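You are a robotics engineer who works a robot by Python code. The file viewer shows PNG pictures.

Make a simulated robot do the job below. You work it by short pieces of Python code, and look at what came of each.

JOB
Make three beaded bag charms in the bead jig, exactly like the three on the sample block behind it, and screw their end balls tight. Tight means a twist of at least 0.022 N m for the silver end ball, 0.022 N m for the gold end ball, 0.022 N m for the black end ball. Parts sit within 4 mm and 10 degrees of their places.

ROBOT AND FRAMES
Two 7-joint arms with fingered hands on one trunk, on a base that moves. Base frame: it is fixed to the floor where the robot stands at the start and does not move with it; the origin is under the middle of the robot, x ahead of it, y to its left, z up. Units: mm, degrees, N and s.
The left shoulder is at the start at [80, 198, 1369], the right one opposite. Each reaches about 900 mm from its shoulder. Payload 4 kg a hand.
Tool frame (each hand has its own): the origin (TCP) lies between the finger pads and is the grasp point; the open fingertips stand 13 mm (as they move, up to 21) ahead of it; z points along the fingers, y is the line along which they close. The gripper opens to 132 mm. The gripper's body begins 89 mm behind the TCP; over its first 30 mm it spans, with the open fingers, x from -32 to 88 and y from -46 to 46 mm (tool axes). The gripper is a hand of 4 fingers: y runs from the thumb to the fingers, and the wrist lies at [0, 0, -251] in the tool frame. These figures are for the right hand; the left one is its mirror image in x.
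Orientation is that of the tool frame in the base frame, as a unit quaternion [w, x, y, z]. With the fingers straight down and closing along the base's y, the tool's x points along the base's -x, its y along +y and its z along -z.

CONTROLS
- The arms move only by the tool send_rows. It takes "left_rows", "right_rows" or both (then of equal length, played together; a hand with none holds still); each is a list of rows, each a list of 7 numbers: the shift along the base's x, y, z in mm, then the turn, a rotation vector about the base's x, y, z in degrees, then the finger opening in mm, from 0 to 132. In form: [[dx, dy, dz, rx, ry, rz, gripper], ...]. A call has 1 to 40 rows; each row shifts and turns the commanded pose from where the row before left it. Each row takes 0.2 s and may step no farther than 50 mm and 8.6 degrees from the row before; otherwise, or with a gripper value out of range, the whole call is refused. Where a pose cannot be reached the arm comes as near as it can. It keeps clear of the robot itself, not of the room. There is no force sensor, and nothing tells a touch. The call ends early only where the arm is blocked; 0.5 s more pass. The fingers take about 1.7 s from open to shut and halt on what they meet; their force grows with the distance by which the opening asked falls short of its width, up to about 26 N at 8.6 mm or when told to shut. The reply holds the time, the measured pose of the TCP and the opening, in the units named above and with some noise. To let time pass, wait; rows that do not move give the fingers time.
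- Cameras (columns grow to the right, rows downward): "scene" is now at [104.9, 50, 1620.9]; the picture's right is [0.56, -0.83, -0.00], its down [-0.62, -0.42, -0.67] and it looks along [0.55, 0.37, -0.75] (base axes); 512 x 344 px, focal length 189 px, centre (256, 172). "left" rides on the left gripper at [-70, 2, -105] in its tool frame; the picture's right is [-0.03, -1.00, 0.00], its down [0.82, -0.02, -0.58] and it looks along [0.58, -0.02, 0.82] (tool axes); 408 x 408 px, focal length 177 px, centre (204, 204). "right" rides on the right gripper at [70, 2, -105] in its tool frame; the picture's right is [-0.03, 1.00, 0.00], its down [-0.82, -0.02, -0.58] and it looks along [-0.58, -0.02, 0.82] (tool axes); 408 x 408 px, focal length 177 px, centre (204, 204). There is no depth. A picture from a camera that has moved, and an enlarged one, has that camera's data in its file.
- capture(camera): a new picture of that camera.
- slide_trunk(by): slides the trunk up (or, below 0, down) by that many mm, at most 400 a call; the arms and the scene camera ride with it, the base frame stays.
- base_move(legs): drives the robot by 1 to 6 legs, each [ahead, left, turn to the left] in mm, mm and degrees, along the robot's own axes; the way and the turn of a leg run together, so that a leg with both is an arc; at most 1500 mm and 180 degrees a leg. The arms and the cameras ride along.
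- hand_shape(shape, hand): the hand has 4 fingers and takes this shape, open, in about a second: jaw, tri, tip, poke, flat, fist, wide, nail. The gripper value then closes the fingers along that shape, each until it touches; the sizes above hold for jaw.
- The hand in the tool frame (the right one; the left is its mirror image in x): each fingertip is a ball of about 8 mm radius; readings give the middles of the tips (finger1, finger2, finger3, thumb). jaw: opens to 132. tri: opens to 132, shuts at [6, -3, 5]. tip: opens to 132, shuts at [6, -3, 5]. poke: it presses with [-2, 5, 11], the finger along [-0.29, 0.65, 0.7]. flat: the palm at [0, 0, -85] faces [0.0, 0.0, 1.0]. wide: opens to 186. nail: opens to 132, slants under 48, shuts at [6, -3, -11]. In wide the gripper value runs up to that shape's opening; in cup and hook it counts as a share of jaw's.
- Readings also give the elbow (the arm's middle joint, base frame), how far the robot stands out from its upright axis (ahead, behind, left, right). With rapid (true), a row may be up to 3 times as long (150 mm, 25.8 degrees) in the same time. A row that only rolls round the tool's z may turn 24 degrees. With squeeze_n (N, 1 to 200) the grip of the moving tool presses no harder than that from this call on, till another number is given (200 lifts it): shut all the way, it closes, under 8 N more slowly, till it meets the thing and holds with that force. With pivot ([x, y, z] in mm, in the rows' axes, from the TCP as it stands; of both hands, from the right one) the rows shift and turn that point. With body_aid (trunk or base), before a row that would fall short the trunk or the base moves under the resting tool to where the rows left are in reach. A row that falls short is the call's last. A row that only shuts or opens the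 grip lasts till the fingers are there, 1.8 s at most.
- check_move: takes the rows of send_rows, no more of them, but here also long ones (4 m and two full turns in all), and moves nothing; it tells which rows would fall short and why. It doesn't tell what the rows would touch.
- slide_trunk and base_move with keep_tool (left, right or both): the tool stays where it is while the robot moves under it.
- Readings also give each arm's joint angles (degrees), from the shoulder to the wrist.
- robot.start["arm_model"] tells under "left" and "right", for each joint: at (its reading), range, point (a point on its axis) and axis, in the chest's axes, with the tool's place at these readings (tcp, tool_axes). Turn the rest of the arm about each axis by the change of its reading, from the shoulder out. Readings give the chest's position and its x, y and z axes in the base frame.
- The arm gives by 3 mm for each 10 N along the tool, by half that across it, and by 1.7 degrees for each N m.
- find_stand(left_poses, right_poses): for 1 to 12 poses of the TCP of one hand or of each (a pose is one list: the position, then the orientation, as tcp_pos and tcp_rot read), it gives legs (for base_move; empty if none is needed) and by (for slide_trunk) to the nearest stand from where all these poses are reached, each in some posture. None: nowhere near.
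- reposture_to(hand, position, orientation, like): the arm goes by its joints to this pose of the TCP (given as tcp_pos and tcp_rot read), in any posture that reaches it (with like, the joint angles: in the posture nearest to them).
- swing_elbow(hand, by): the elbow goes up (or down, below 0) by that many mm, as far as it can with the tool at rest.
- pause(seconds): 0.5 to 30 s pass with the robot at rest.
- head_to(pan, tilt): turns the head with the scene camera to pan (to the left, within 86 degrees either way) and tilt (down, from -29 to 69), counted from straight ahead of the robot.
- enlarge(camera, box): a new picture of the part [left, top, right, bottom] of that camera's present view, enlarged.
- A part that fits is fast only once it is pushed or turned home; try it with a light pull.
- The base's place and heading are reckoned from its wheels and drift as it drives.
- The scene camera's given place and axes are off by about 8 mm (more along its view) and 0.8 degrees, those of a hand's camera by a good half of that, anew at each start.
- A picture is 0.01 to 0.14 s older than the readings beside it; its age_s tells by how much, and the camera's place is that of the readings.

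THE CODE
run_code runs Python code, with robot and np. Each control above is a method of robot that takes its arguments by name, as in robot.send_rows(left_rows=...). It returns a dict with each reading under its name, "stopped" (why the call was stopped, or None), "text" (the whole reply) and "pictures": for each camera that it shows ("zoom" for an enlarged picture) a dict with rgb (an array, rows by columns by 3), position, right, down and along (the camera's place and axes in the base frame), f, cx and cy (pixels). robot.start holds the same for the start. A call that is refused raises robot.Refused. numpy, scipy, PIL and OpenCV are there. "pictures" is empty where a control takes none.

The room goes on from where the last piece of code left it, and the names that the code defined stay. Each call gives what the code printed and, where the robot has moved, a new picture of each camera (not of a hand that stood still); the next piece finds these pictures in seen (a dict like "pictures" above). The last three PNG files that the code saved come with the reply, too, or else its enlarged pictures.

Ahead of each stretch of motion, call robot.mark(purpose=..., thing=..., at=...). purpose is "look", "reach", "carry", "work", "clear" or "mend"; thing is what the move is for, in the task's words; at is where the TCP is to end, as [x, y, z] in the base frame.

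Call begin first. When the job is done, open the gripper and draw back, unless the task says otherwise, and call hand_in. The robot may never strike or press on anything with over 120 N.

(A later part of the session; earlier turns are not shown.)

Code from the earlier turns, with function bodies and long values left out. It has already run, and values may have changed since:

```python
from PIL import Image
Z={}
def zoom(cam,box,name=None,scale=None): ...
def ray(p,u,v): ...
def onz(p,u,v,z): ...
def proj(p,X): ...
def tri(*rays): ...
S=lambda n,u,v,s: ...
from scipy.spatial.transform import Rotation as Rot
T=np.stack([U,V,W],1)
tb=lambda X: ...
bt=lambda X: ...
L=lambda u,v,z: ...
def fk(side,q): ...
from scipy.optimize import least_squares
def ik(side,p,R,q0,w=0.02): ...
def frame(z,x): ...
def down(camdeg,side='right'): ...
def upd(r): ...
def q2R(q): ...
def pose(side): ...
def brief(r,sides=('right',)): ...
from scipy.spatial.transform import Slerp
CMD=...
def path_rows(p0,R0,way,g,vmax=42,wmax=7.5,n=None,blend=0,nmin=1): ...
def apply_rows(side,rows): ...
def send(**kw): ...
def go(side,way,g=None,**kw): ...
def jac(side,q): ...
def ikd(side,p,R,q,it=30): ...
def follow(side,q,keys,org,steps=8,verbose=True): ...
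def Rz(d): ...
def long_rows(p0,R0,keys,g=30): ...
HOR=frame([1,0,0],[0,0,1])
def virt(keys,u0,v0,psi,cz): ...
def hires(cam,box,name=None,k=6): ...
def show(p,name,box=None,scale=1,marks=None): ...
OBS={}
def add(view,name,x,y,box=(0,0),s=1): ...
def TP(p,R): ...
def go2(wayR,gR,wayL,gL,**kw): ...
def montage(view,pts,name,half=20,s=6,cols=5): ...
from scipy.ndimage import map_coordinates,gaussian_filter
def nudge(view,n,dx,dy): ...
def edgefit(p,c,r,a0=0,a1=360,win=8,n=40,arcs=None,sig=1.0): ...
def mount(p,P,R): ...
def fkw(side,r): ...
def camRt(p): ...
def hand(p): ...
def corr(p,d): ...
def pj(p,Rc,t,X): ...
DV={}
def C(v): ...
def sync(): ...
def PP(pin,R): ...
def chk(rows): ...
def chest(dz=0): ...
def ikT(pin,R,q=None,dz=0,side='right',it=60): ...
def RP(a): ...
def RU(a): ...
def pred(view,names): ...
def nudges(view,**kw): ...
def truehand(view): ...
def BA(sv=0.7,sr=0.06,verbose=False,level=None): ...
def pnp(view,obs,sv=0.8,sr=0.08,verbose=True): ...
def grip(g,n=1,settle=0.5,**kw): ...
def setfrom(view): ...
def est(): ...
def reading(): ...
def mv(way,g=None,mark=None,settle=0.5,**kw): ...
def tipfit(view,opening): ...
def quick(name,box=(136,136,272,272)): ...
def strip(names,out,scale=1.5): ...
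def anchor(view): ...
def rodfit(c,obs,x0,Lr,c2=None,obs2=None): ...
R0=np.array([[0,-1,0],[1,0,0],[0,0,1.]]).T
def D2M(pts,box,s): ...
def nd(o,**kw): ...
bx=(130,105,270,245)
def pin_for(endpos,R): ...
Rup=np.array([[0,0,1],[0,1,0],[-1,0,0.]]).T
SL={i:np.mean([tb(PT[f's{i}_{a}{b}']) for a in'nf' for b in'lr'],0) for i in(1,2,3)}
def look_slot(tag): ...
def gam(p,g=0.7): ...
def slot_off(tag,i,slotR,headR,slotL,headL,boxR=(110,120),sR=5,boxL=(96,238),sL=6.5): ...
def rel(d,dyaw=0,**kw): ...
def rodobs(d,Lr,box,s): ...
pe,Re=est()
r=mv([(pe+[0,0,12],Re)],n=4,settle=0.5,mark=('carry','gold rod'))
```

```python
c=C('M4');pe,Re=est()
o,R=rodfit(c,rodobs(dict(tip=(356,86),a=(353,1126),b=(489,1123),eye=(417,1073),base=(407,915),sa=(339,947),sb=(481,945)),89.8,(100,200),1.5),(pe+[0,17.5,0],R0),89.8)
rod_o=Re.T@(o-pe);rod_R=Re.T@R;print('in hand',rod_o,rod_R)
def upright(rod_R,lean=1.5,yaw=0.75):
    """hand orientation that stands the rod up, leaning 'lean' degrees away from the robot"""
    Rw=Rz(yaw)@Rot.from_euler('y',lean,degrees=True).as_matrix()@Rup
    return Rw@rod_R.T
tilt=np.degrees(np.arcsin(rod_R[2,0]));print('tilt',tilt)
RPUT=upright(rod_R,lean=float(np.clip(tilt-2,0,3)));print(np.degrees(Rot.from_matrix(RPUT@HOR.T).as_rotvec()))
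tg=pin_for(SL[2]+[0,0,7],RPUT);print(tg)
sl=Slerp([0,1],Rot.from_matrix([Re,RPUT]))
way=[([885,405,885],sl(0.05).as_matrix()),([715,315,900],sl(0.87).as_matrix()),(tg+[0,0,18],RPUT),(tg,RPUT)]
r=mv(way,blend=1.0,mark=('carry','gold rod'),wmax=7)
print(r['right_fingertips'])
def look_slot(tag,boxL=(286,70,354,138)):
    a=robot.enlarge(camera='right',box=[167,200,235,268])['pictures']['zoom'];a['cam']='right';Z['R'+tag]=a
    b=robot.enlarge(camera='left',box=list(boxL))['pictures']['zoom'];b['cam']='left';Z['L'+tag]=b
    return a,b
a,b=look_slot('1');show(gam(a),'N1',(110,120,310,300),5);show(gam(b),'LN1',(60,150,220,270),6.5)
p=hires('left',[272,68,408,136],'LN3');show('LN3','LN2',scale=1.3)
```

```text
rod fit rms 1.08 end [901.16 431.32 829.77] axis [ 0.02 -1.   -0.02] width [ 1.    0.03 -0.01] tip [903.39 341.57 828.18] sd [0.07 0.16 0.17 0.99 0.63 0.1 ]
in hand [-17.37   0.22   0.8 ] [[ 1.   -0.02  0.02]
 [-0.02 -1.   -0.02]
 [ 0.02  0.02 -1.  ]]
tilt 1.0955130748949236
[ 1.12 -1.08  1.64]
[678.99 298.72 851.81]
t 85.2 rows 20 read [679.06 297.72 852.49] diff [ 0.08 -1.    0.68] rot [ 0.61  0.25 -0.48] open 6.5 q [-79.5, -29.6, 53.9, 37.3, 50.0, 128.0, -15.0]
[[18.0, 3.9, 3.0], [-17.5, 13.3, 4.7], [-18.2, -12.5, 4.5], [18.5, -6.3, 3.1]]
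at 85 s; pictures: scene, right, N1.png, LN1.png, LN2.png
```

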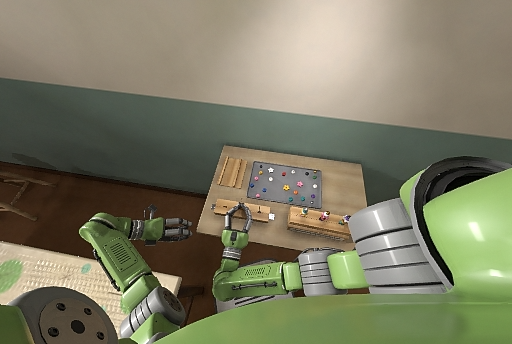

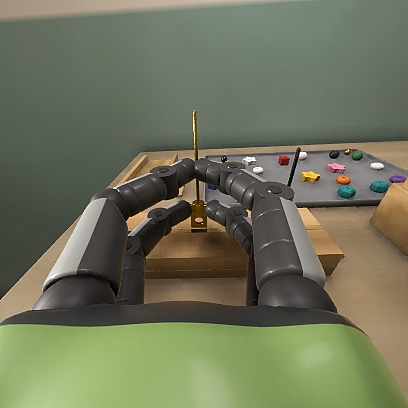

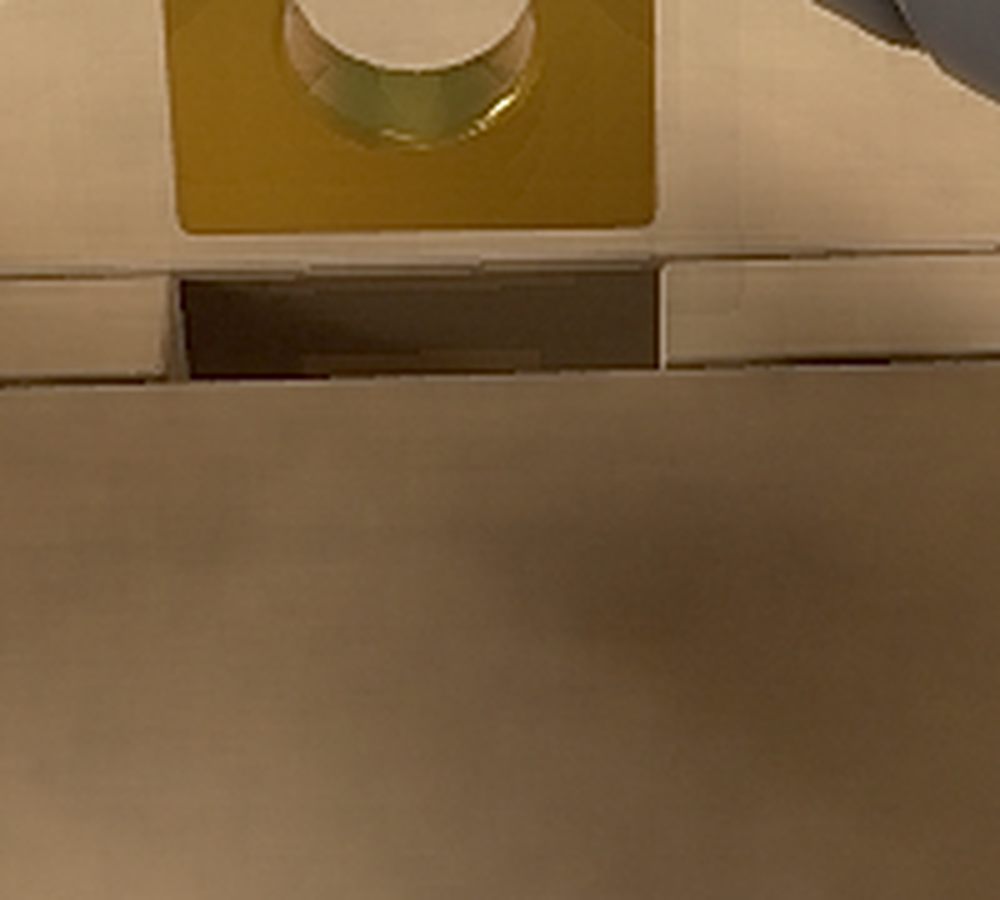

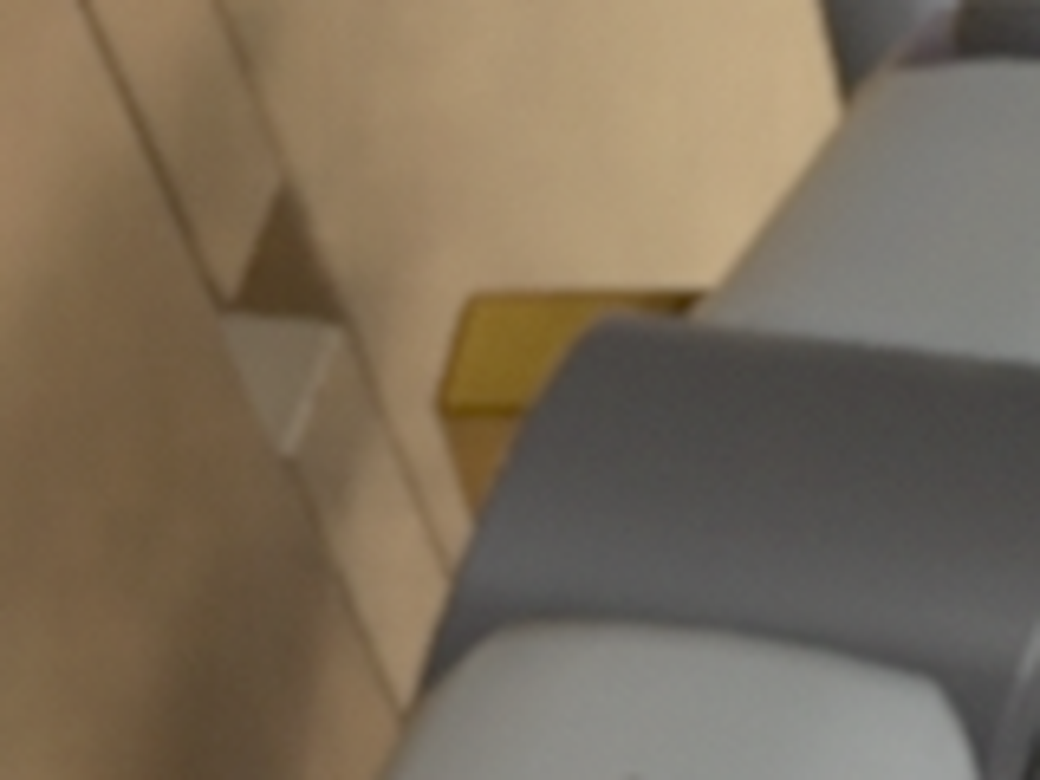

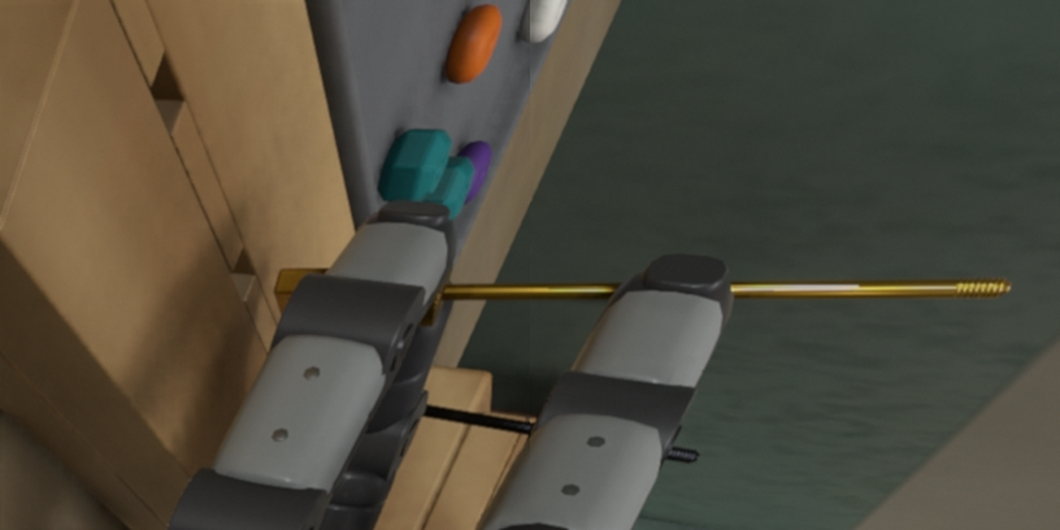

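```python
def rod_vs_slot(tag,i,Lr,slotR,headR,slotL,headL,boxL,tipL=None,tipR=None,boxR=(110,120),sR=5,sL=6.5):
    global rod_o,rod_R
    vr,vl='R'+tag,'L'+tag
    pnp(vr,{f's{i}_{k}':v for k,v in D2M(slotR,boxR,sR).items()},sv=1.5,sr=0.1)
    pnp(vl,{f's{i}_{k}':v for k,v in D2M(slotL,boxL,sL).items()},sv=0.5,sr=0.05)
    pe,Re=setfrom(vr)
    hR=D2M(headR,boxR,sR);hL=D2M(headL,boxL,sL);cr,cl=C(vr),C(vl)
    ML=dict(fl=(0,7,-2),nl=(0,7,2),nr=(0,-7,2))
    ob=[(cr,(0,6.9,2),hR['l']),(cr,(0,-6.9,2),hR['r'])]+[(cl,ML[k],v) for k,v in hL.items()]
    for t_,v0 in((tipL,vl),(tipR,vr)):
        if t_ is not None:
            DV[t_[0]]=DV[v0];ob.append((C(t_[0]),(Lr,0,0),t_[1]))
    Rw=Re@rod_R;pri=10 if tipL else 0.5
    f=lambda x:np.concatenate([proj(c,bt(x[:3]+Rot.from_rotvec(np.radians(x[3:])).as_matrix()@Rw@np.array(X,float)))-uv for c,X,uv in ob]+[x[3:]/[10 if tipR else 0.5,pri,3]])
    s=least_squares(f,np.r_[SL[i],0,0,0]);Rw=Rot.from_rotvec(np.radians(s.x[3:])).as_matrix()@Rw
    rod_o=Re.T@(s.x[:3]-pe);rod_R=Re.T@Rw
    print('offset',s.x[:3]-SL[i],'lean',np.degrees(Rw[:2,0]),'yaw',np.degrees(np.arctan2(-Rw[0,1],Rw[1,1])),'res',s.fun,'\nhand pitch up',np.degrees(Re[2,2]),'pinch',pe,rod_o)
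    return s.x[:3]-SL[i]
p=quick('Rt',(160,90,228,158));show(gam(p),'N1',(150,60,270,180),5)
yy,xx=np.nonzero((p['rgb'][...,0].astype(int)-p['rgb'][...,2]>35)[60:200,150:270]);tR=(150+xx[yy<=yy.min()+3].mean()+0.5,60+yy.min()+1);print(tR)
SLOTL2=dict(nl=(222,313),fl=(286,180),fr=(346,323),nr=(286,458))
d=rod_vs_slot('1',2,89.8,dict(fl=(174,277),fr=(663,264),nl=(176,383),nr=(663,368)),dict(l=(182,232),r=(655,224)),SLOTL2,dict(fl=(468,292),nl=(439,412)),(60,150),tipL=('LN3',(1011/1.3,287/1.3)),tipR=('Rt',tR))
```

```text
(np.float64(206.3085106382979), np.int64(121))
pnp R1 [ 1.53 -0.28 -0.18 -0.    0.02  0.  ] rms 1.00 max 1.9
pnp L1 [-0.06 -0.07 -0.02  0.   -0.   -0.  ] rms 0.54 max 0.8
offset [-2.5  -0.63  7.68] lean [ 6.91 -1.07] yaw 0.37774500535779365 res [-0.58 -0.87  0.11 -0.04  3.21  0.28  1.94  1.85 -0.38 -0.14 -0.23  2.73  0.04  0.66  0.01] 
hand pitch up 0.8041490180932462 pinch [678.   297.82 852.69] [-17.56   0.11  -0.62]
at 85 s; pictures: N1.png
```

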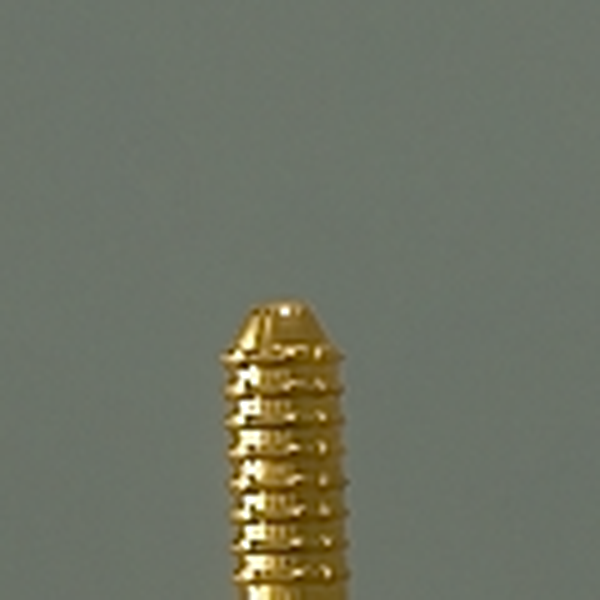

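```python
RPUT=upright(rod_R,lean=3.6);print('hand pitch',np.degrees(RPUT[2,2]))
r=mv([(pin_for(SL[2]+[0,0,6],RPUT),RPUT),(pin_for(SL[2]+[0,0,2.2],RPUT),RPUT)],n=3);print(r['right_fingertips'])
a,b=look_slot('2');show(gam(a),'N1',(110,120,310,300),5);show(gam(b),'LN1',(60,150,220,270),6.5)
p=hires('left',[272,68,408,136],'LN3');show('LN3','LN2',scale=1.3)
```

```text
hand pitch 4.101156662303693
t 86.6 rows 3 read [681.62 298.63 848.2 ] diff [ 2.14 -0.16  0.98] rot [-0.02  0.09  0.1 ] open 6.5 q [-79.2, -26.0, 50.4, 33.7, 46.8, 129.2, -14.1]
[[18.0, 3.9, 3.0], [-17.5, 13.3, 4.7], [-18.2, -12.5, 4.5], [18.5, -6.3, 3.1]]
at 87 s; pictures: scene, right, N1.png, LN1.png, LN2.png
```

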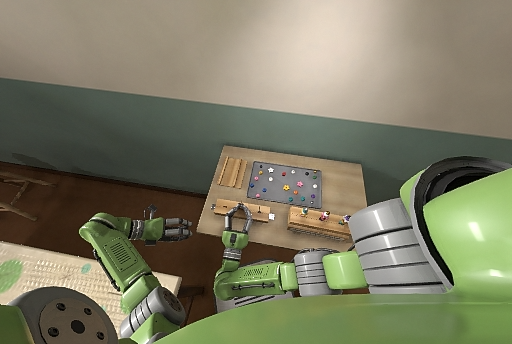

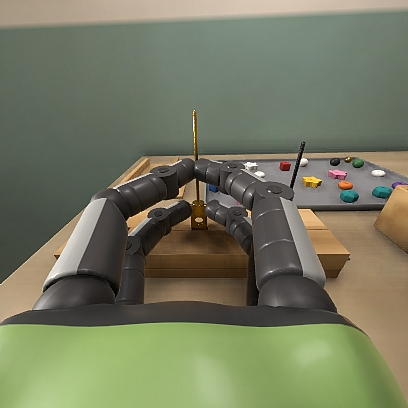

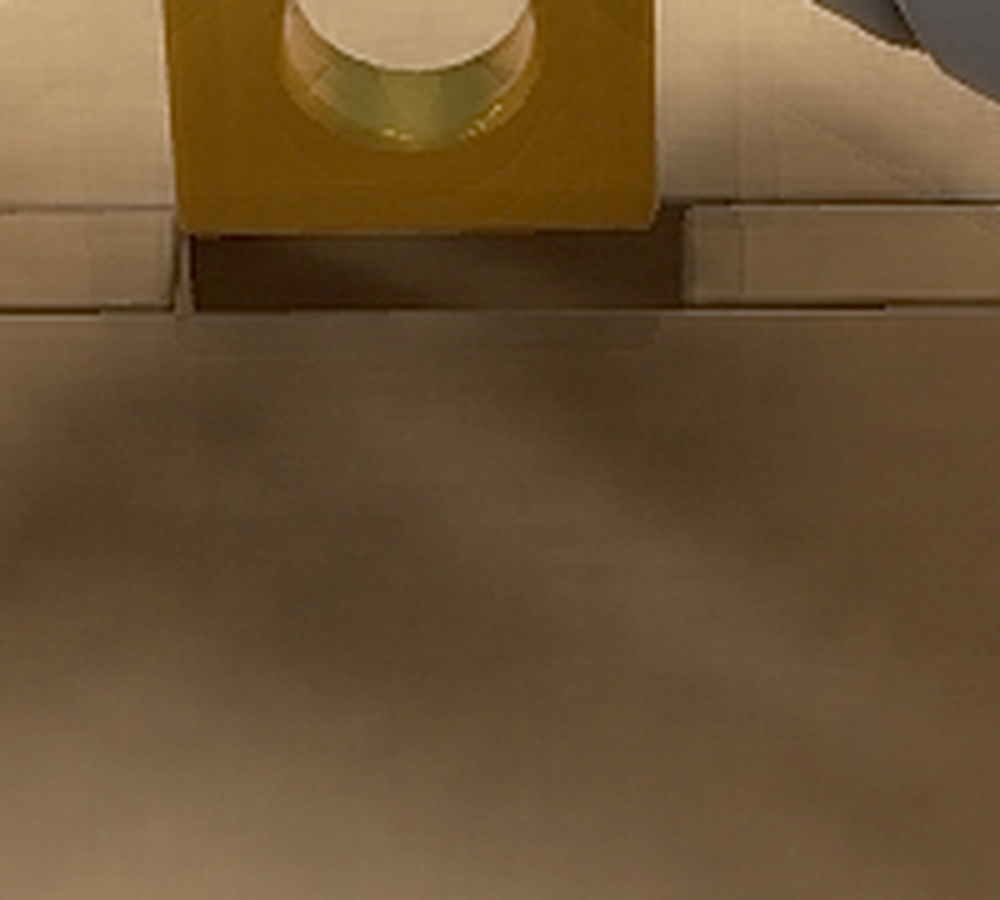

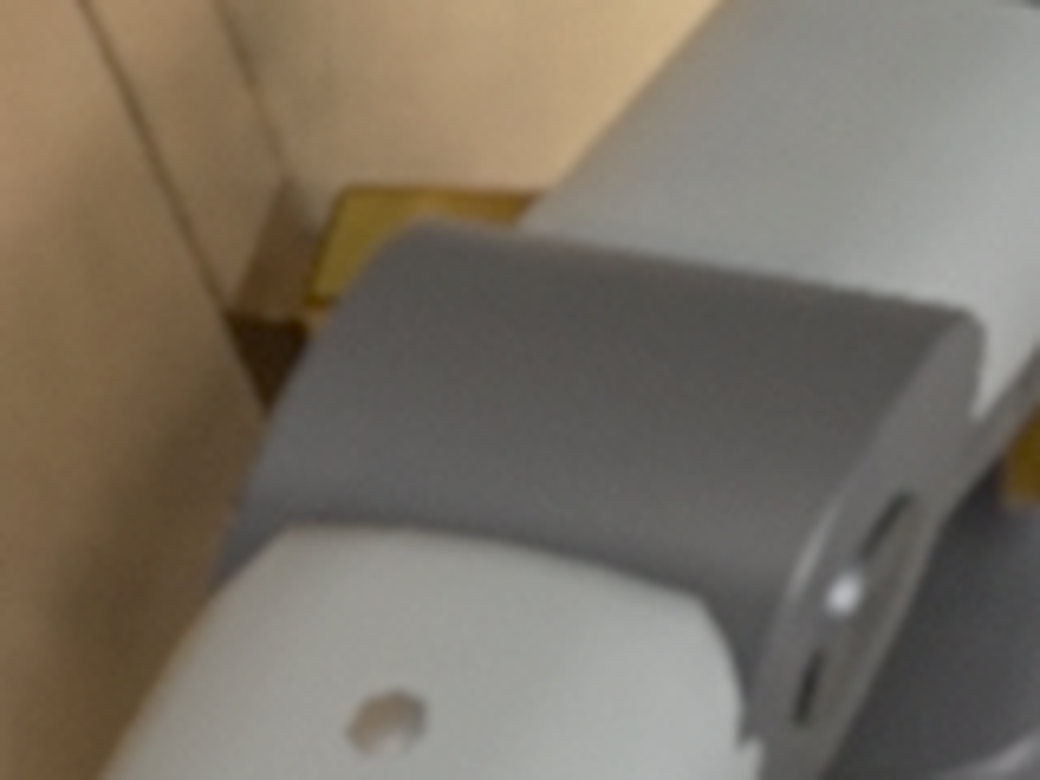

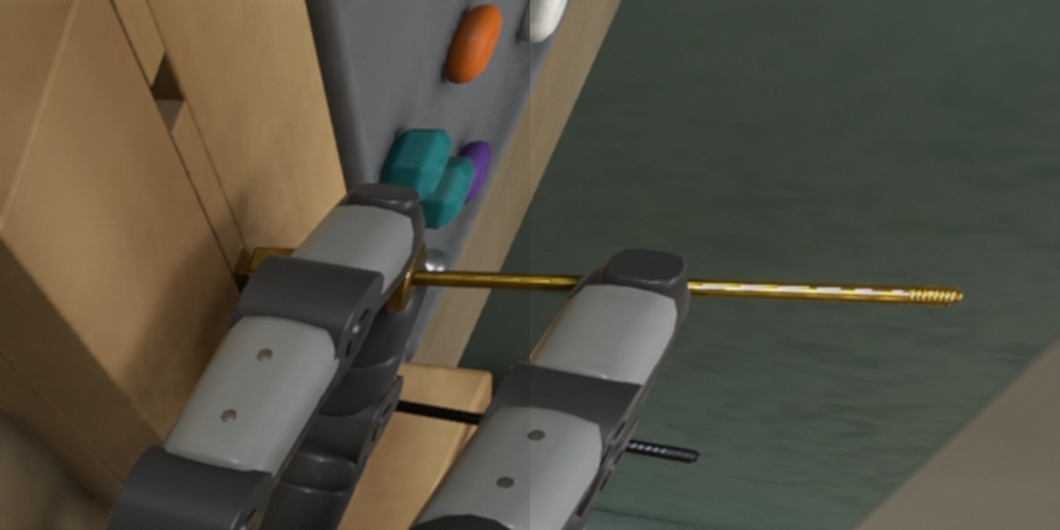

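```python
d=rod_vs_slot('2',2,89.8,dict(fr=(688,205),nl=(184,311),nr=(688,306)),dict(l=(182,232),r=(655,224)),SLOTL2,dict(fl=(342,186),nl=(303,304)),(60,150),tipL=('LN3',(963/1.3,295/1.3)))
pe,Re=est();Re2=Rz(-0.5)@Re
r=mv([(pe+[-d[0],-d[1],-d[2]+1.2],Re2),(pe+[-d[0],-d[1],-d[2]-2.5],Re2)],n=4,vmax=2)
a,b=look_slot('3');show(gam(a),'N1',(110,40,310,220),5);show(gam(b),'LN1',(60,150,220,270),6.5)
```

```text
pnp R2 [-0.17  0.71 -1.09 -0.01 -0.    0.01] rms 0.85 max 1.2
pnp L2 [ 0.   -0.05 -0.04  0.    0.   -0.  ] rms 0.54 max 0.8
offset [0.23 0.48 2.43] lean [3.5  0.61] yaw 1.400035111436654 res [-0.06  0.35 -0.35 -0.06  1.43 -0.73  0.69  1.23 -1.17 -0.57 -0.98 -0.02  0.2 ] 
hand pitch up 3.985342047217478 pinch [678.53 299.15 848.52] [-18.71   0.04   0.52]
t 88.3 rows 4 read [680.29 297.69 841.39] diff [ 1.99 -0.98 -2.2 ] rot [-0.05 -0.01 -0.06] open 6.4 q [-79.3, -24.3, 49.0, 32.5, 46.9, 129.8, -13.6]
at 88 s; pictures: scene, right, N1.png, LN1.png
```

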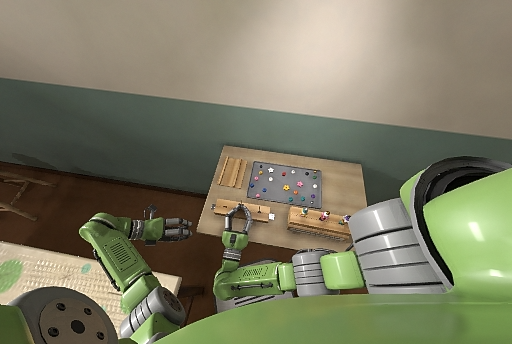

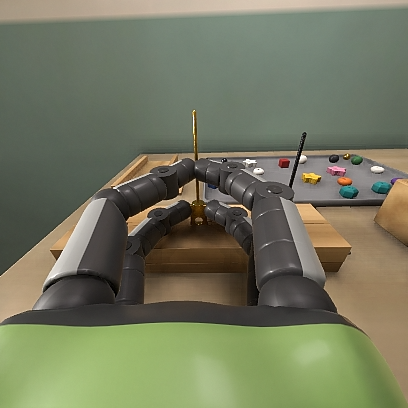

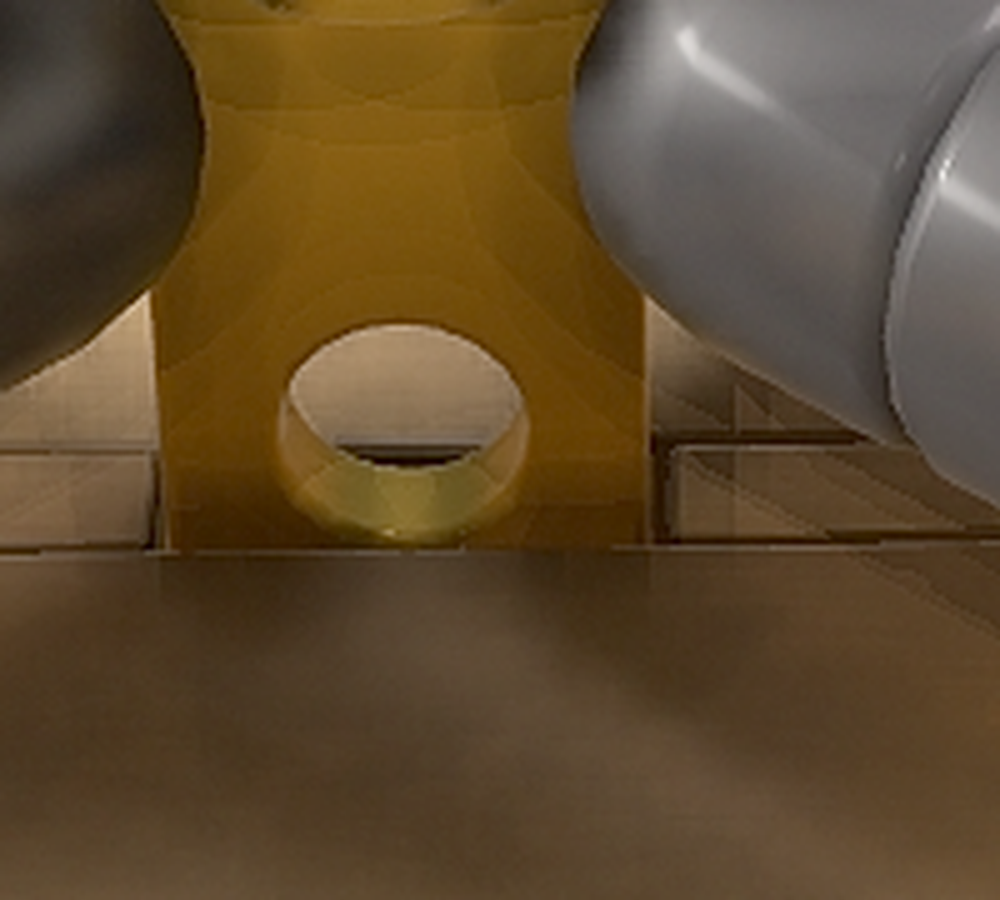

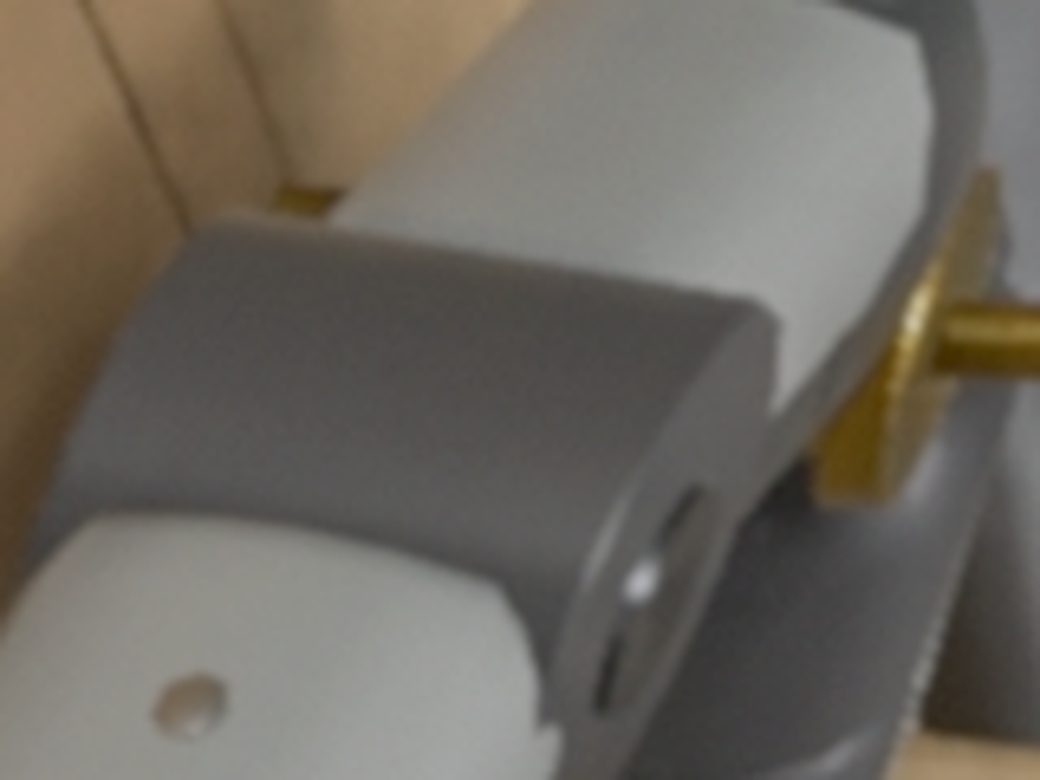

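```python
r=rel([0,-0.2,-4],n=3,settle=0)
a,b=look_slot('4')
robot.mark(purpose='clear',thing='gold rod',at=list(map(float,CMD['right'][0])))
r=grip(28,settle=0)
a,b=look_slot('5');strip(['R4','R5','L4','L5'],'Q',1)
p=hires('left',[272,68,408,204],'LN2');show('LN2','LN1',scale=1.3)
p=hires('scene',[200,140,370,250],'SM');show('SM','SM1')
```

```text
t 89.2 rows 3 read [680.87 298.62 838.08] diff [ 2.57  0.15 -1.51] rot [-0.12  0.08  0.04] open 6.4 q [-79.3, -23.4, 48.1, 32.0, 47.1, 129.7, -12.9]
t 90.5 open 30.3 [[18.2, 22.5, 4.3], [-17.8, 24.9, 5.1], [-17.6, -25.0, 5.0], [18.2, -22.2, 4.6]]
tile off 1 0 -0.19999999999998863 0.0 1132.8
tile off 0 1 0.10000000000002274 -0.30000000000001137 1132.4
tile off 1 1 -0.39999999999997726 -0.30000000000001137 1132.4
at 90 s; pictures: scene, right, Q.png, LN1.png, SM1.png
```

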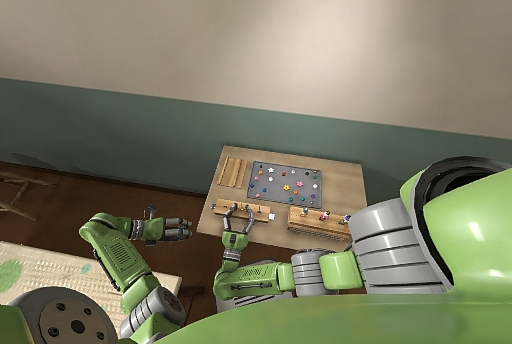

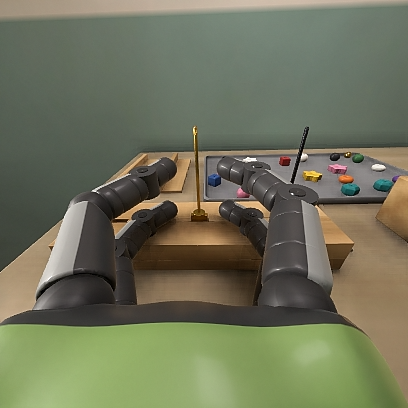

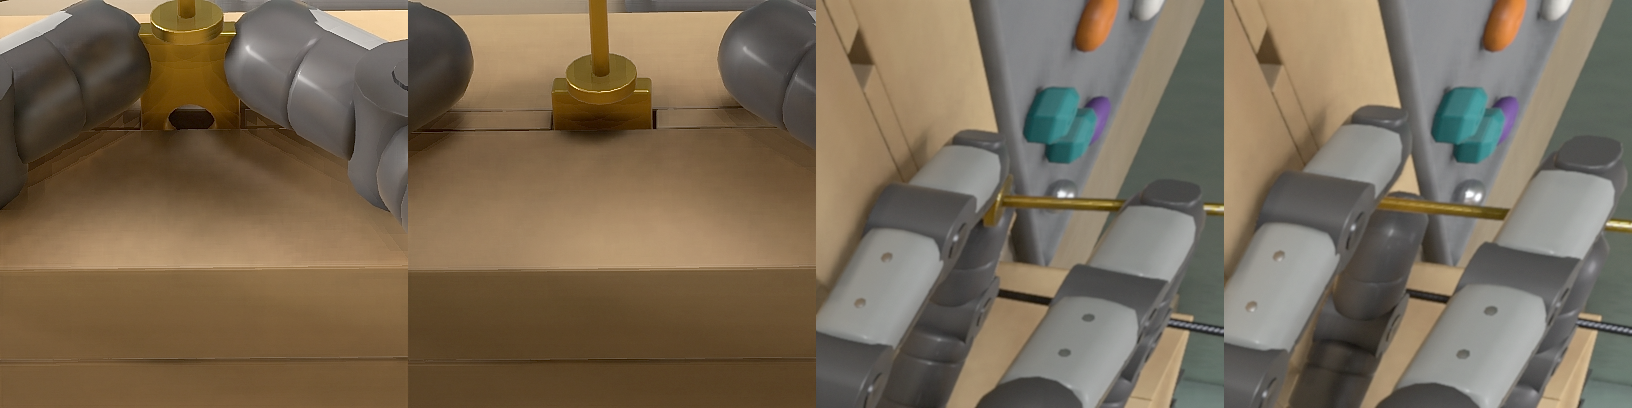

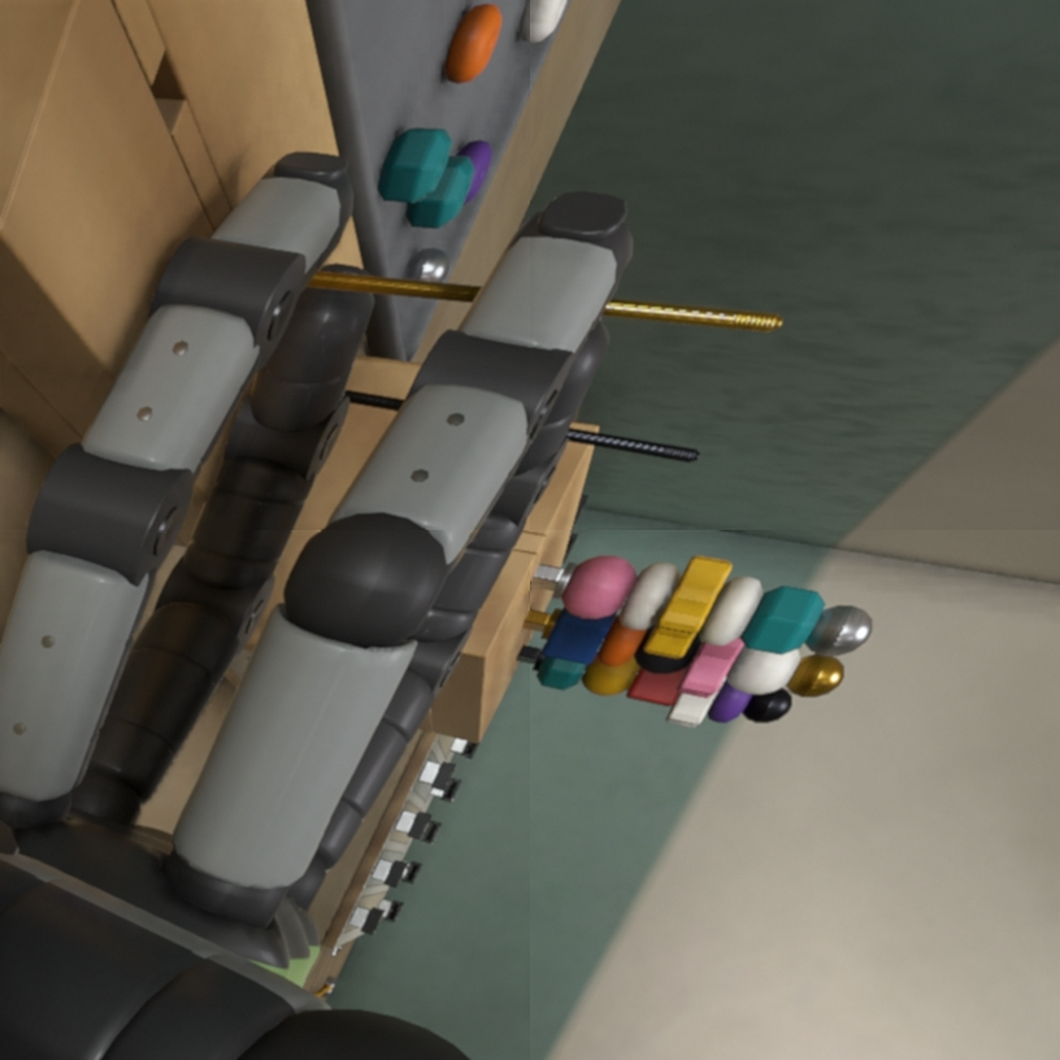

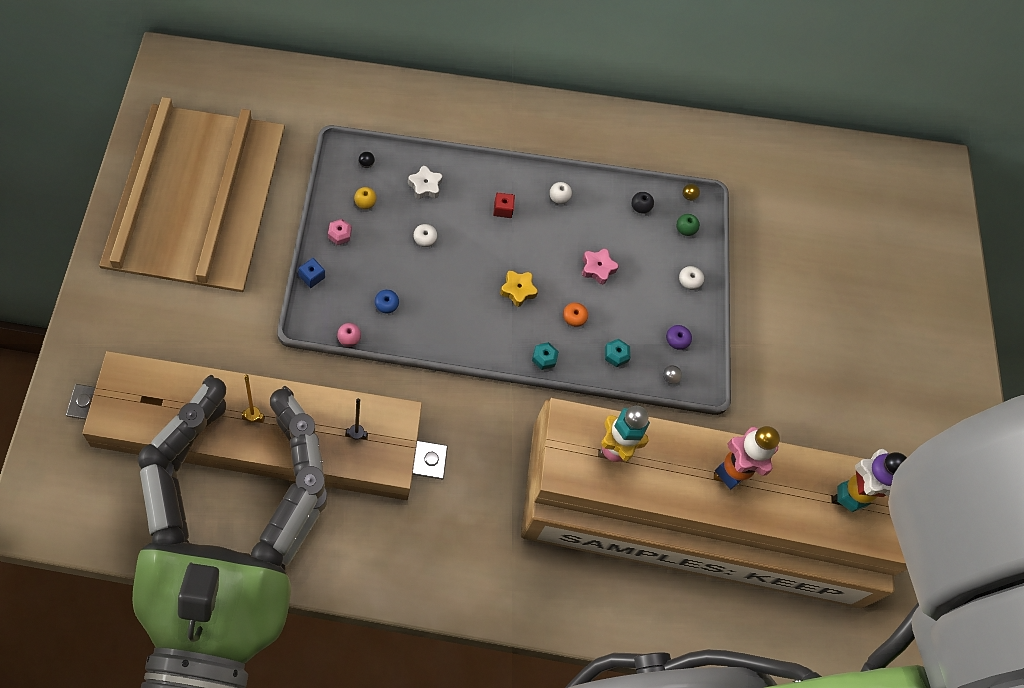

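```python
p=hires('right',[136,102,408,238],'T');anchor('T');show('T','T1',(380,250,1632,650),1.2)
p=hires('left',[272,0,408,136],'LT');show('LT','LT1',(200,0,816,700),1.6)
```

```text
at 90 s; pictures: T1.png, LT1.png
```

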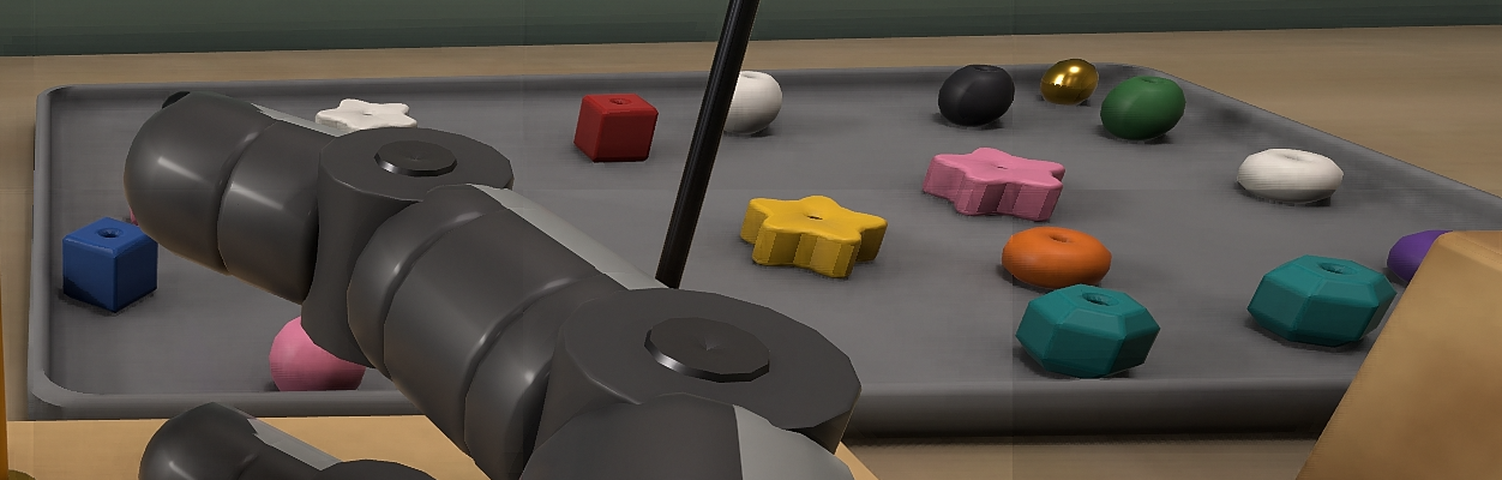

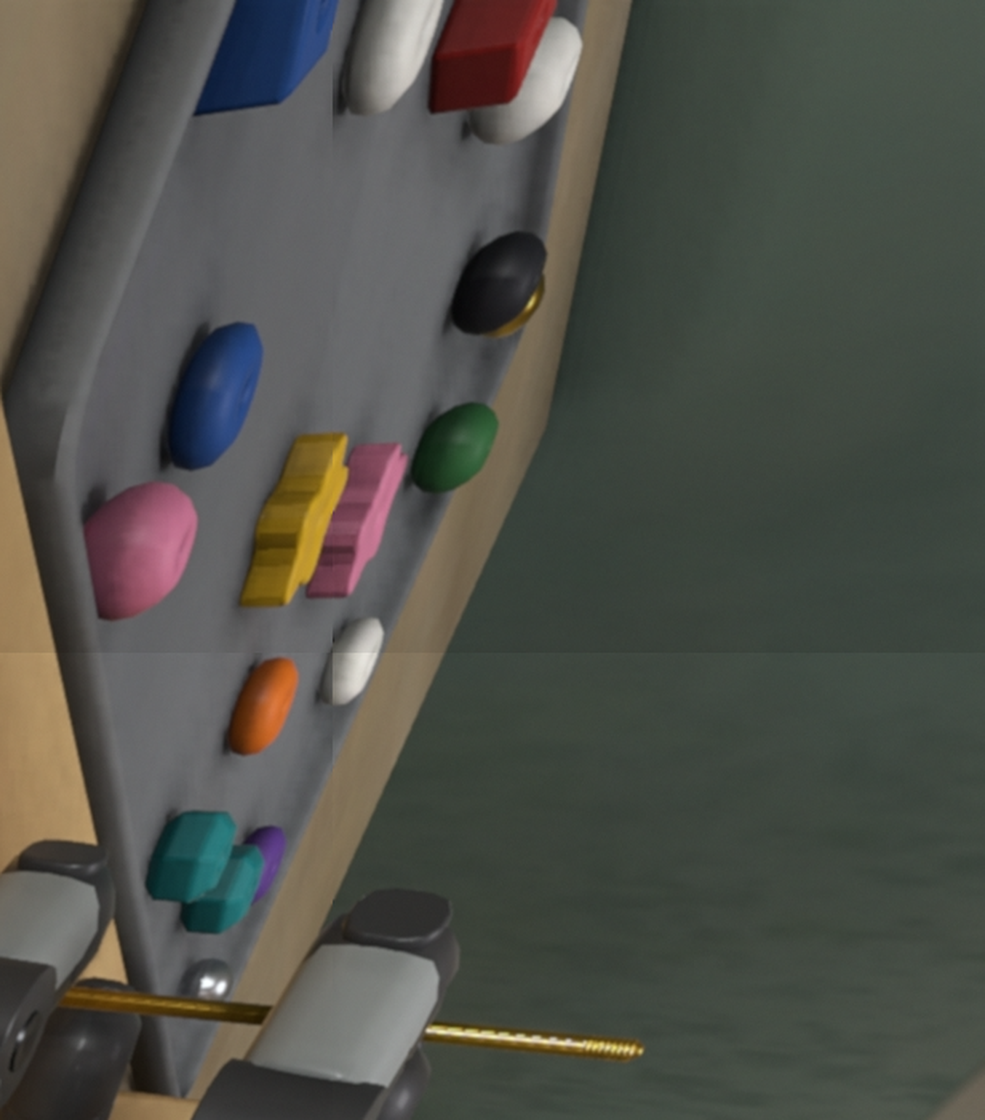

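```python
cT,cA=C('T'),C('A')
tT=D2M(dict(blue=(111,233),red=(620,101),ystar=(816,215),pstar=(1003,166),orange=(1061,238),teal2=(1098,298),teal1=(1333,268),white1=(1291,155),black=(986,68),green=(1153,80),whiteR=(759,74),wstar=(370,110),
   c_black=(976,95),c_green=(1143,108),c_gold=(1069,81),c_orange=(1057,257),c_white1=(1290,175)),(380,250),1.2)
tA=dict(blue=(1079,707),red=(618,777),ystar=(587,534),pstar=(381,546),orange=(435,407),teal2=(506,284),teal1=(298,233),white1=(123,441),black=(269,701),green=(142,607),whiteR=(480,777),wstar=(803,877),
   c_black=(285,698),c_green=(159,604),c_gold=(166,699),c_orange=(443,407),c_white1=(133,440))
OBS['T']={('b_'+k):v for k,v in tT.items()};OBS['T'].update({'s2_nl':(0,0)});OBS['T'].pop('s2_nl')
for k in tT:
    X,e=tri(ray(cT,*tT[k]),ray(cA,*tA[k]));print(k,tb(X),round(e[0],2))
for k,(c0,r0) in dict(black=((285,698),27),green=((159,604),28),gold=((166,699),21),white=((491,773),26),yellow=((939,866),24),pink=((1018,502),29),silver=((143,109),27),bluer=((919,580),30),white2=((814,741),28)).items():
    cc,ha,pts,res=edgefit('A',c0,r0,win=4);X=onz(cA,*cc,809);print(k,tb(X),'diam',round(2*np.sin(ha)*np.linalg.norm(X-cA['position']),1),round(res,2))
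for n,uv in dict(bl_bot=(110,314),bl_top=(110,252),red_bot=(591,161),red_top=(590,113),ys_bot=(842,277),ys_top=(846,243),ps_bot=(1047,220),ps_top=(1050,186)).items():
    tT[n]=D2M({0:uv},(380,250),1.2)[0]
for a_,b_,zt in(('bl_top','bl_bot',816),('red_top','red_bot',816),('ys_top','ys_bot',811),('ps_top','ps_bot',811)):
    X=onz(cT,*tT[a_],zt);Y=tri(ray(cT,*tT[b_]),(X,np.array([0,0,1.])))[0];print(a_,tb(X),'h',zt-Y[2])
```

```text
blue [801.11 282.29 819.05] 0.72
red [883.24 150.26 819.63] 1.06
ystar [817.65 131.85 814.08] 1.16
pstar [846.16  75.61 814.03] 1.28
orange [803.55  89.9  814.01] 1.06
teal2 [766.84 108.8  818.02] 1.02
teal1 [778.32  59.01 818.04] 0.95
white1 [848.45   9.27 814.83] 0.95
black [904.51  46.64 820.33] 1.3
green [891.19  12.81 820.19] 1.4
whiteR [901.24 108.37 820.67] 1.88
wstar [893.07 211.48 815.4 ] 1.27
c_black [904.92  46.42 812.96] 1.28
c_green [891.36  12.1  812.85] 1.35
c_gold [921.92  10.11 811.34] 1.2
c_orange [803.36  89.5  809.9 ] 1.26
c_white1 [848.38   7.79 809.96] 1.33
black [907.26  45.19 809.  ] diam 16.7 0.12
green [893.86  10.57 809.  ] diam 16.8 0.11
gold [923.72   9.9  809.  ] diam 12.5 0.22
white [904.48 107.69 809.  ] diam 16.7 0.2
yellow [872.38 254.74 809.  ] diam 16.7 0.15
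pink [758.11 247.15 809.  ] diam 16.7 0.15
silver [770.65  19.61 809.  ] diam 12.7 0.21
bluer [790.03 225.42 809.  ] diam 17.6 0.13
white2 [849.28 205.66 809.  ] diam 17.5 0.24
bl_top [798.51 281.83 816.  ] h 13.986318101329289
red_top [885.72 155.12 816.  ] h 12.573152770292154
ys_top [809.85 127.3  811.  ] h 7.46716630268611
ps_top [841.38  65.36 811.  ] h 7.82051009774159
at 90 s; pictures: none, as the robot has not moved
```

```python
from scipy.spatial import ConvexHull
def ring(r,z,n=48,ph=0): a=np.arange(n)*2*np.pi/n+ph;return np.stack([r*np.cos(a),r*np.sin(a),np.full(n,float(z))],1)
def rev(R,c,h,e=2.0): return np.concatenate([ring(R*(1-abs(z/c)**e)**(1/e),z) for z in np.linspace(-h/2,h/2,21)])
SH={'round':dict(w=16.6,h=15.0,pts=rev(8.3,8.3,15.0)),'rond':dict(w=17.6,h=9.2,pts=rev(8.8,4.9,9.2,2.2)),'ball':dict(w=12.5,h=12.2,pts=rev(6.25,6.25,12.45)),
    'cube':dict(w=14,h=14,pts=np.concatenate([ring(9.6,z,4,np.pi/4) for z in(-6.6,6.6)]+[ring(9.2,z,4,np.pi/4) for z in(-7,7)])),
    'hex':dict(w=16.5,h=12.5,pts=np.concatenate([ring(9.5,z,6,np.pi/6) for z in(-3.2,3.2)]+[ring(6.3,z,6,np.pi/6) for z in(-6.25,6.25)])),
    'star':dict(w=22,h=8,pts=np.concatenate([ring(2.4,z,16)+[12*np.cos(a),12*np.sin(a),0] for z in(-4,4) for a in np.arange(5)*2*np.pi/5]))}
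ZM=805.3
BE={}
for n,(sh,uv,col) in dict(teal1=('hex',(313,237),1),teal2=('hex',(518,286),1),orange=('rond',(443,407),1),purple=('rond',(143,246),1),silver=('ball',(143,109),0),white1=('rond',(133,440),0),pstar=('star',(386,543),1),ystar=('star',(592,533),1),
    green=('round',(159,604),1),gold=('ball',(166,699),1),blackR=('round',(285,698),0),whiteR=('round',(491,773),0),red=('cube',(626,774),1),wstar=('star',(805,875),0),white2=('rond',(814,741),0),yellow=('round',(939,866),1),
    pinkH=('hex',(1005,796),1),blueC=('cube',(1080,704),1),blueD=('rond',(919,580),1),pinkR=('round',(1018,502),1),black=('ball',(928,958),0)).items():
    BE[n]=dict(sh=sh,col=col,p=tb(onz(cA,*uv,ZM+SH[sh]['h']/2)),yaw=0.,on=True)
def feat(p,box,col):
    sub=p['rgb'][box[1]:box[3],box[0]:box[2]].astype(float);sub=gaussian_filter(sub,(0.9,0.9,0))
    if col: return np.concatenate([3*(sub+4)/(sub+4).sum(2,keepdims=True),0.15*np.log(sub.sum(2,keepdims=True)+20)],2)
    return np.concatenate([3*(sub+4)/(sub+4).sum(2,keepdims=True),np.log(sub.sum(2,keepdims=True)+20)],2)
def projm(c,X):
    d=X@T.T-c['position'];z=d@c['along'];return np.stack([c['cx']+c['f']*(d@c['right'])/z,c['cy']+c['f']*(d@c['down'])/z],-1)
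def hull_samples(uv,n=60):
    h=ConvexHull(uv);v=h.vertices;P=uv[v];Q=np.roll(P,-1,0);L=np.linalg.norm(Q-P,axis=1);cs=np.r_[0,np.cumsum(L)]
    s=(np.arange(n)+0.5)/n*cs[-1];i=np.searchsorted(cs,s)-1;t=(s-cs[i])/L[i];d=(Q-P)[i]/L[i][:,None]
    return v[i],np.roll(v,-1)[i],t,np.stack([d[:,1],-d[:,0]],1),L[i]
def beadfit(c,sh,p0,yaw0=0,col=1,wins=(14,6,3,2.5),R0=np.eye(3),fityaw=True,excl=None,fixscale=False):
    """returns centre (table frame, on the fitted ray at the first distance), yaw, scale, inlier share, edge points"""
    M=SH[sh]['pts'];o=tb(c['position']);d=p0-o;dist=np.linalg.norm(d);d/=dist;e1=np.cross(d,T.T@c['down']);e1/=np.linalg.norm(e1);e2=np.cross(d,e1)
    poly=sh in('cube','hex','star') and fityaw
    mod=lambda x:projm(c,p0+x[0]*e1+x[1]*e2+(1+x[2]/10)*M@(R0@Rz(yaw0+x[3]*5)).T)
    x=np.zeros(4);uv=mod(x);H,Wd=c['rgb'].shape[:2];m=max(wins)+12
    box=[int(max(0,uv[:,0].min()-m)),int(max(0,uv[:,1].min()-m)),int(min(Wd,uv[:,0].max()+m)),int(min(H,uv[:,1].max()+m))]
    if box[2]-box[0]<20 or box[3]-box[1]<20: return None
    F=feat(c,box,col)
    for w in wins:
        uv=mod(x);a,b,t,N,L=hull_samples(uv,200 if sh=='star' else 60)
        S=uv[a]*(1-t[:,None])+uv[b]*t[:,None];k=np.ones(len(S),bool)
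        if sh=='star': k=(a//16%5==b//16%5)
        n0=k.sum();k&=(S[:,0]>3)&(S[:,1]>3)&(S[:,0]<Wd-3)&(S[:,1]<H-3)
        if excl is not None: k&=~excl(S)
        if k.sum()<10: return None
        a,b,t,N,S=a[k],b[k],t[k],N[k],S[k]
        ts=np.arange(-w-0.75,w+0.76,0.25);XY=S[:,None]+ts[None,:,None]*N[:,None]
        pr=np.stack([map_coordinates(F[...,j],[XY[...,1]-box[1]-0.5,XY[...,0]-box[0]-0.5],order=1,mode='nearest') for j in range(4)],-1)
        g=np.linalg.norm(pr[:,6:]-pr[:,:-6],axis=2);E=S+ts[g.argmax(1)+3][:,None]*N
        def f(x):
            uv=mod(x);return np.r_[(((uv[a]*(1-t[:,None])+uv[b]*t[:,None])-E)*N).sum(1),x[2]*(100 if fixscale else 0.7),x[3]*(0.05 if poly else 100)]
        s=least_squares(f,x,loss='cauchy',f_scale=max(0.7,w/5));x=s.x
    return dict(p=p0+x[0]*e1+x[1]*e2,yaw=yaw0+x[3]*5,scale=1+x[2]/10,inl=(np.abs(s.fun[:-2])<1.3).sum()/n0,E=E,uv=mod(x),dist=dist)
def drawfits(c,fits,name,cols=7,size=170):
    from PIL import ImageDraw
    im=Image.fromarray(c['rgb']);n=len(fits);M=Image.new('RGB',(min(n,cols)*(size+3),((n+cols-1)//cols)*(size+3)))
    for i,(k,f) in enumerate(fits.items()):
        uv=f['uv'];m=(uv.max(0)+uv.min(0))/2;h=int((uv.max(0)-uv.min(0)).max()*0.7);x0,y0=int(m[0])-h,int(m[1])-h;s=size/(2*h)
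        t=im.crop((x0,y0,x0+2*h,y0+2*h)).resize((size,size),Image.LANCZOS);d=ImageDraw.Draw(t)
        P=(uv[ConvexHull(uv).vertices]-[x0,y0])*s;d.line([tuple(q) for q in np.r_[P,P[:1]]],fill=(0,255,0))
        d.text((2,2),'%s %.2f %.3f'%(k,f['inl'],f['scale']),fill=(255,255,0));M.paste(t,((i%cols)*(size+3),(i//cols)*(size+3)))
    M.save(name+'.png')
FA={}
for n,b in BE.items():
    per={'cube':90,'hex':60,'star':72}.get(b['sh'])
    fs=[beadfit(cA,b['sh'],b['p'],y,b['col'],wins=(7,4,2.5,2)) for y in (np.arange(0,per,per/5) if per else [0])]
    f=max(fs,key=lambda f:f['inl']);FA[n]=f;b['p']=f['p'];b['yaw']=f['yaw']%(per or 360);print(n,f['p'],round(b['yaw'],1),round(f['scale'],3),round(f['inl'],2))
drawfits(cA,FA,'fits')
```

```text
teal1 [779.13  59.47 811.49] 34.0 0.992 0.98
teal2 [767.45 109.46 811.58] 22.8 0.99 1.0
orange [804.28  90.63 810.04] 0.0 1.029 0.95
purple [799.96  16.8  809.96] 360.0 1.026 0.88
silver [770.35  21.32 811.27] 360.0 1.021 0.87
white1 [849.25   9.13 809.97] 360.0 1.046 0.75
pstar [847.11  76.05 809.1 ] 55.3 0.959 1.0
ystar [818.43 132.47 809.23] 41.0 0.956 1.0
green [892.17  13.55 812.86] 360.0 0.986 1.0
gold [922.59  11.72 811.32] 0.0 0.983 0.93
blackR [905.51  47.71 812.8 ] 360.0 0.994 1.0
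whiteR [902.69 109.63 812.83] 0.0 1.003 0.97
red [884.22 150.86 812.16] 1.7 0.979 1.0
wstar [894.65 212.13 809.12] 13.6 0.932 0.92
white2 [849.03 205.85 809.89] 360.0 1.014 1.0
yellow [870.91 255.35 812.81] 0.0 1.019 1.0
pinkH [839.2  269.21 811.58] 30.5 1.02 1.0
blueC [801.57 283.38 812.29] 50.6 1.004 0.93
blueD [789.88 225.68 809.93] 360.0 1.0 1.0
pinkR [757.73 247.8  812.77] 0.0 1.031 1.0
black [906.36 259.98 811.62] 0.0 0.935 0.77
at 90 s; pictures: fits.png
```

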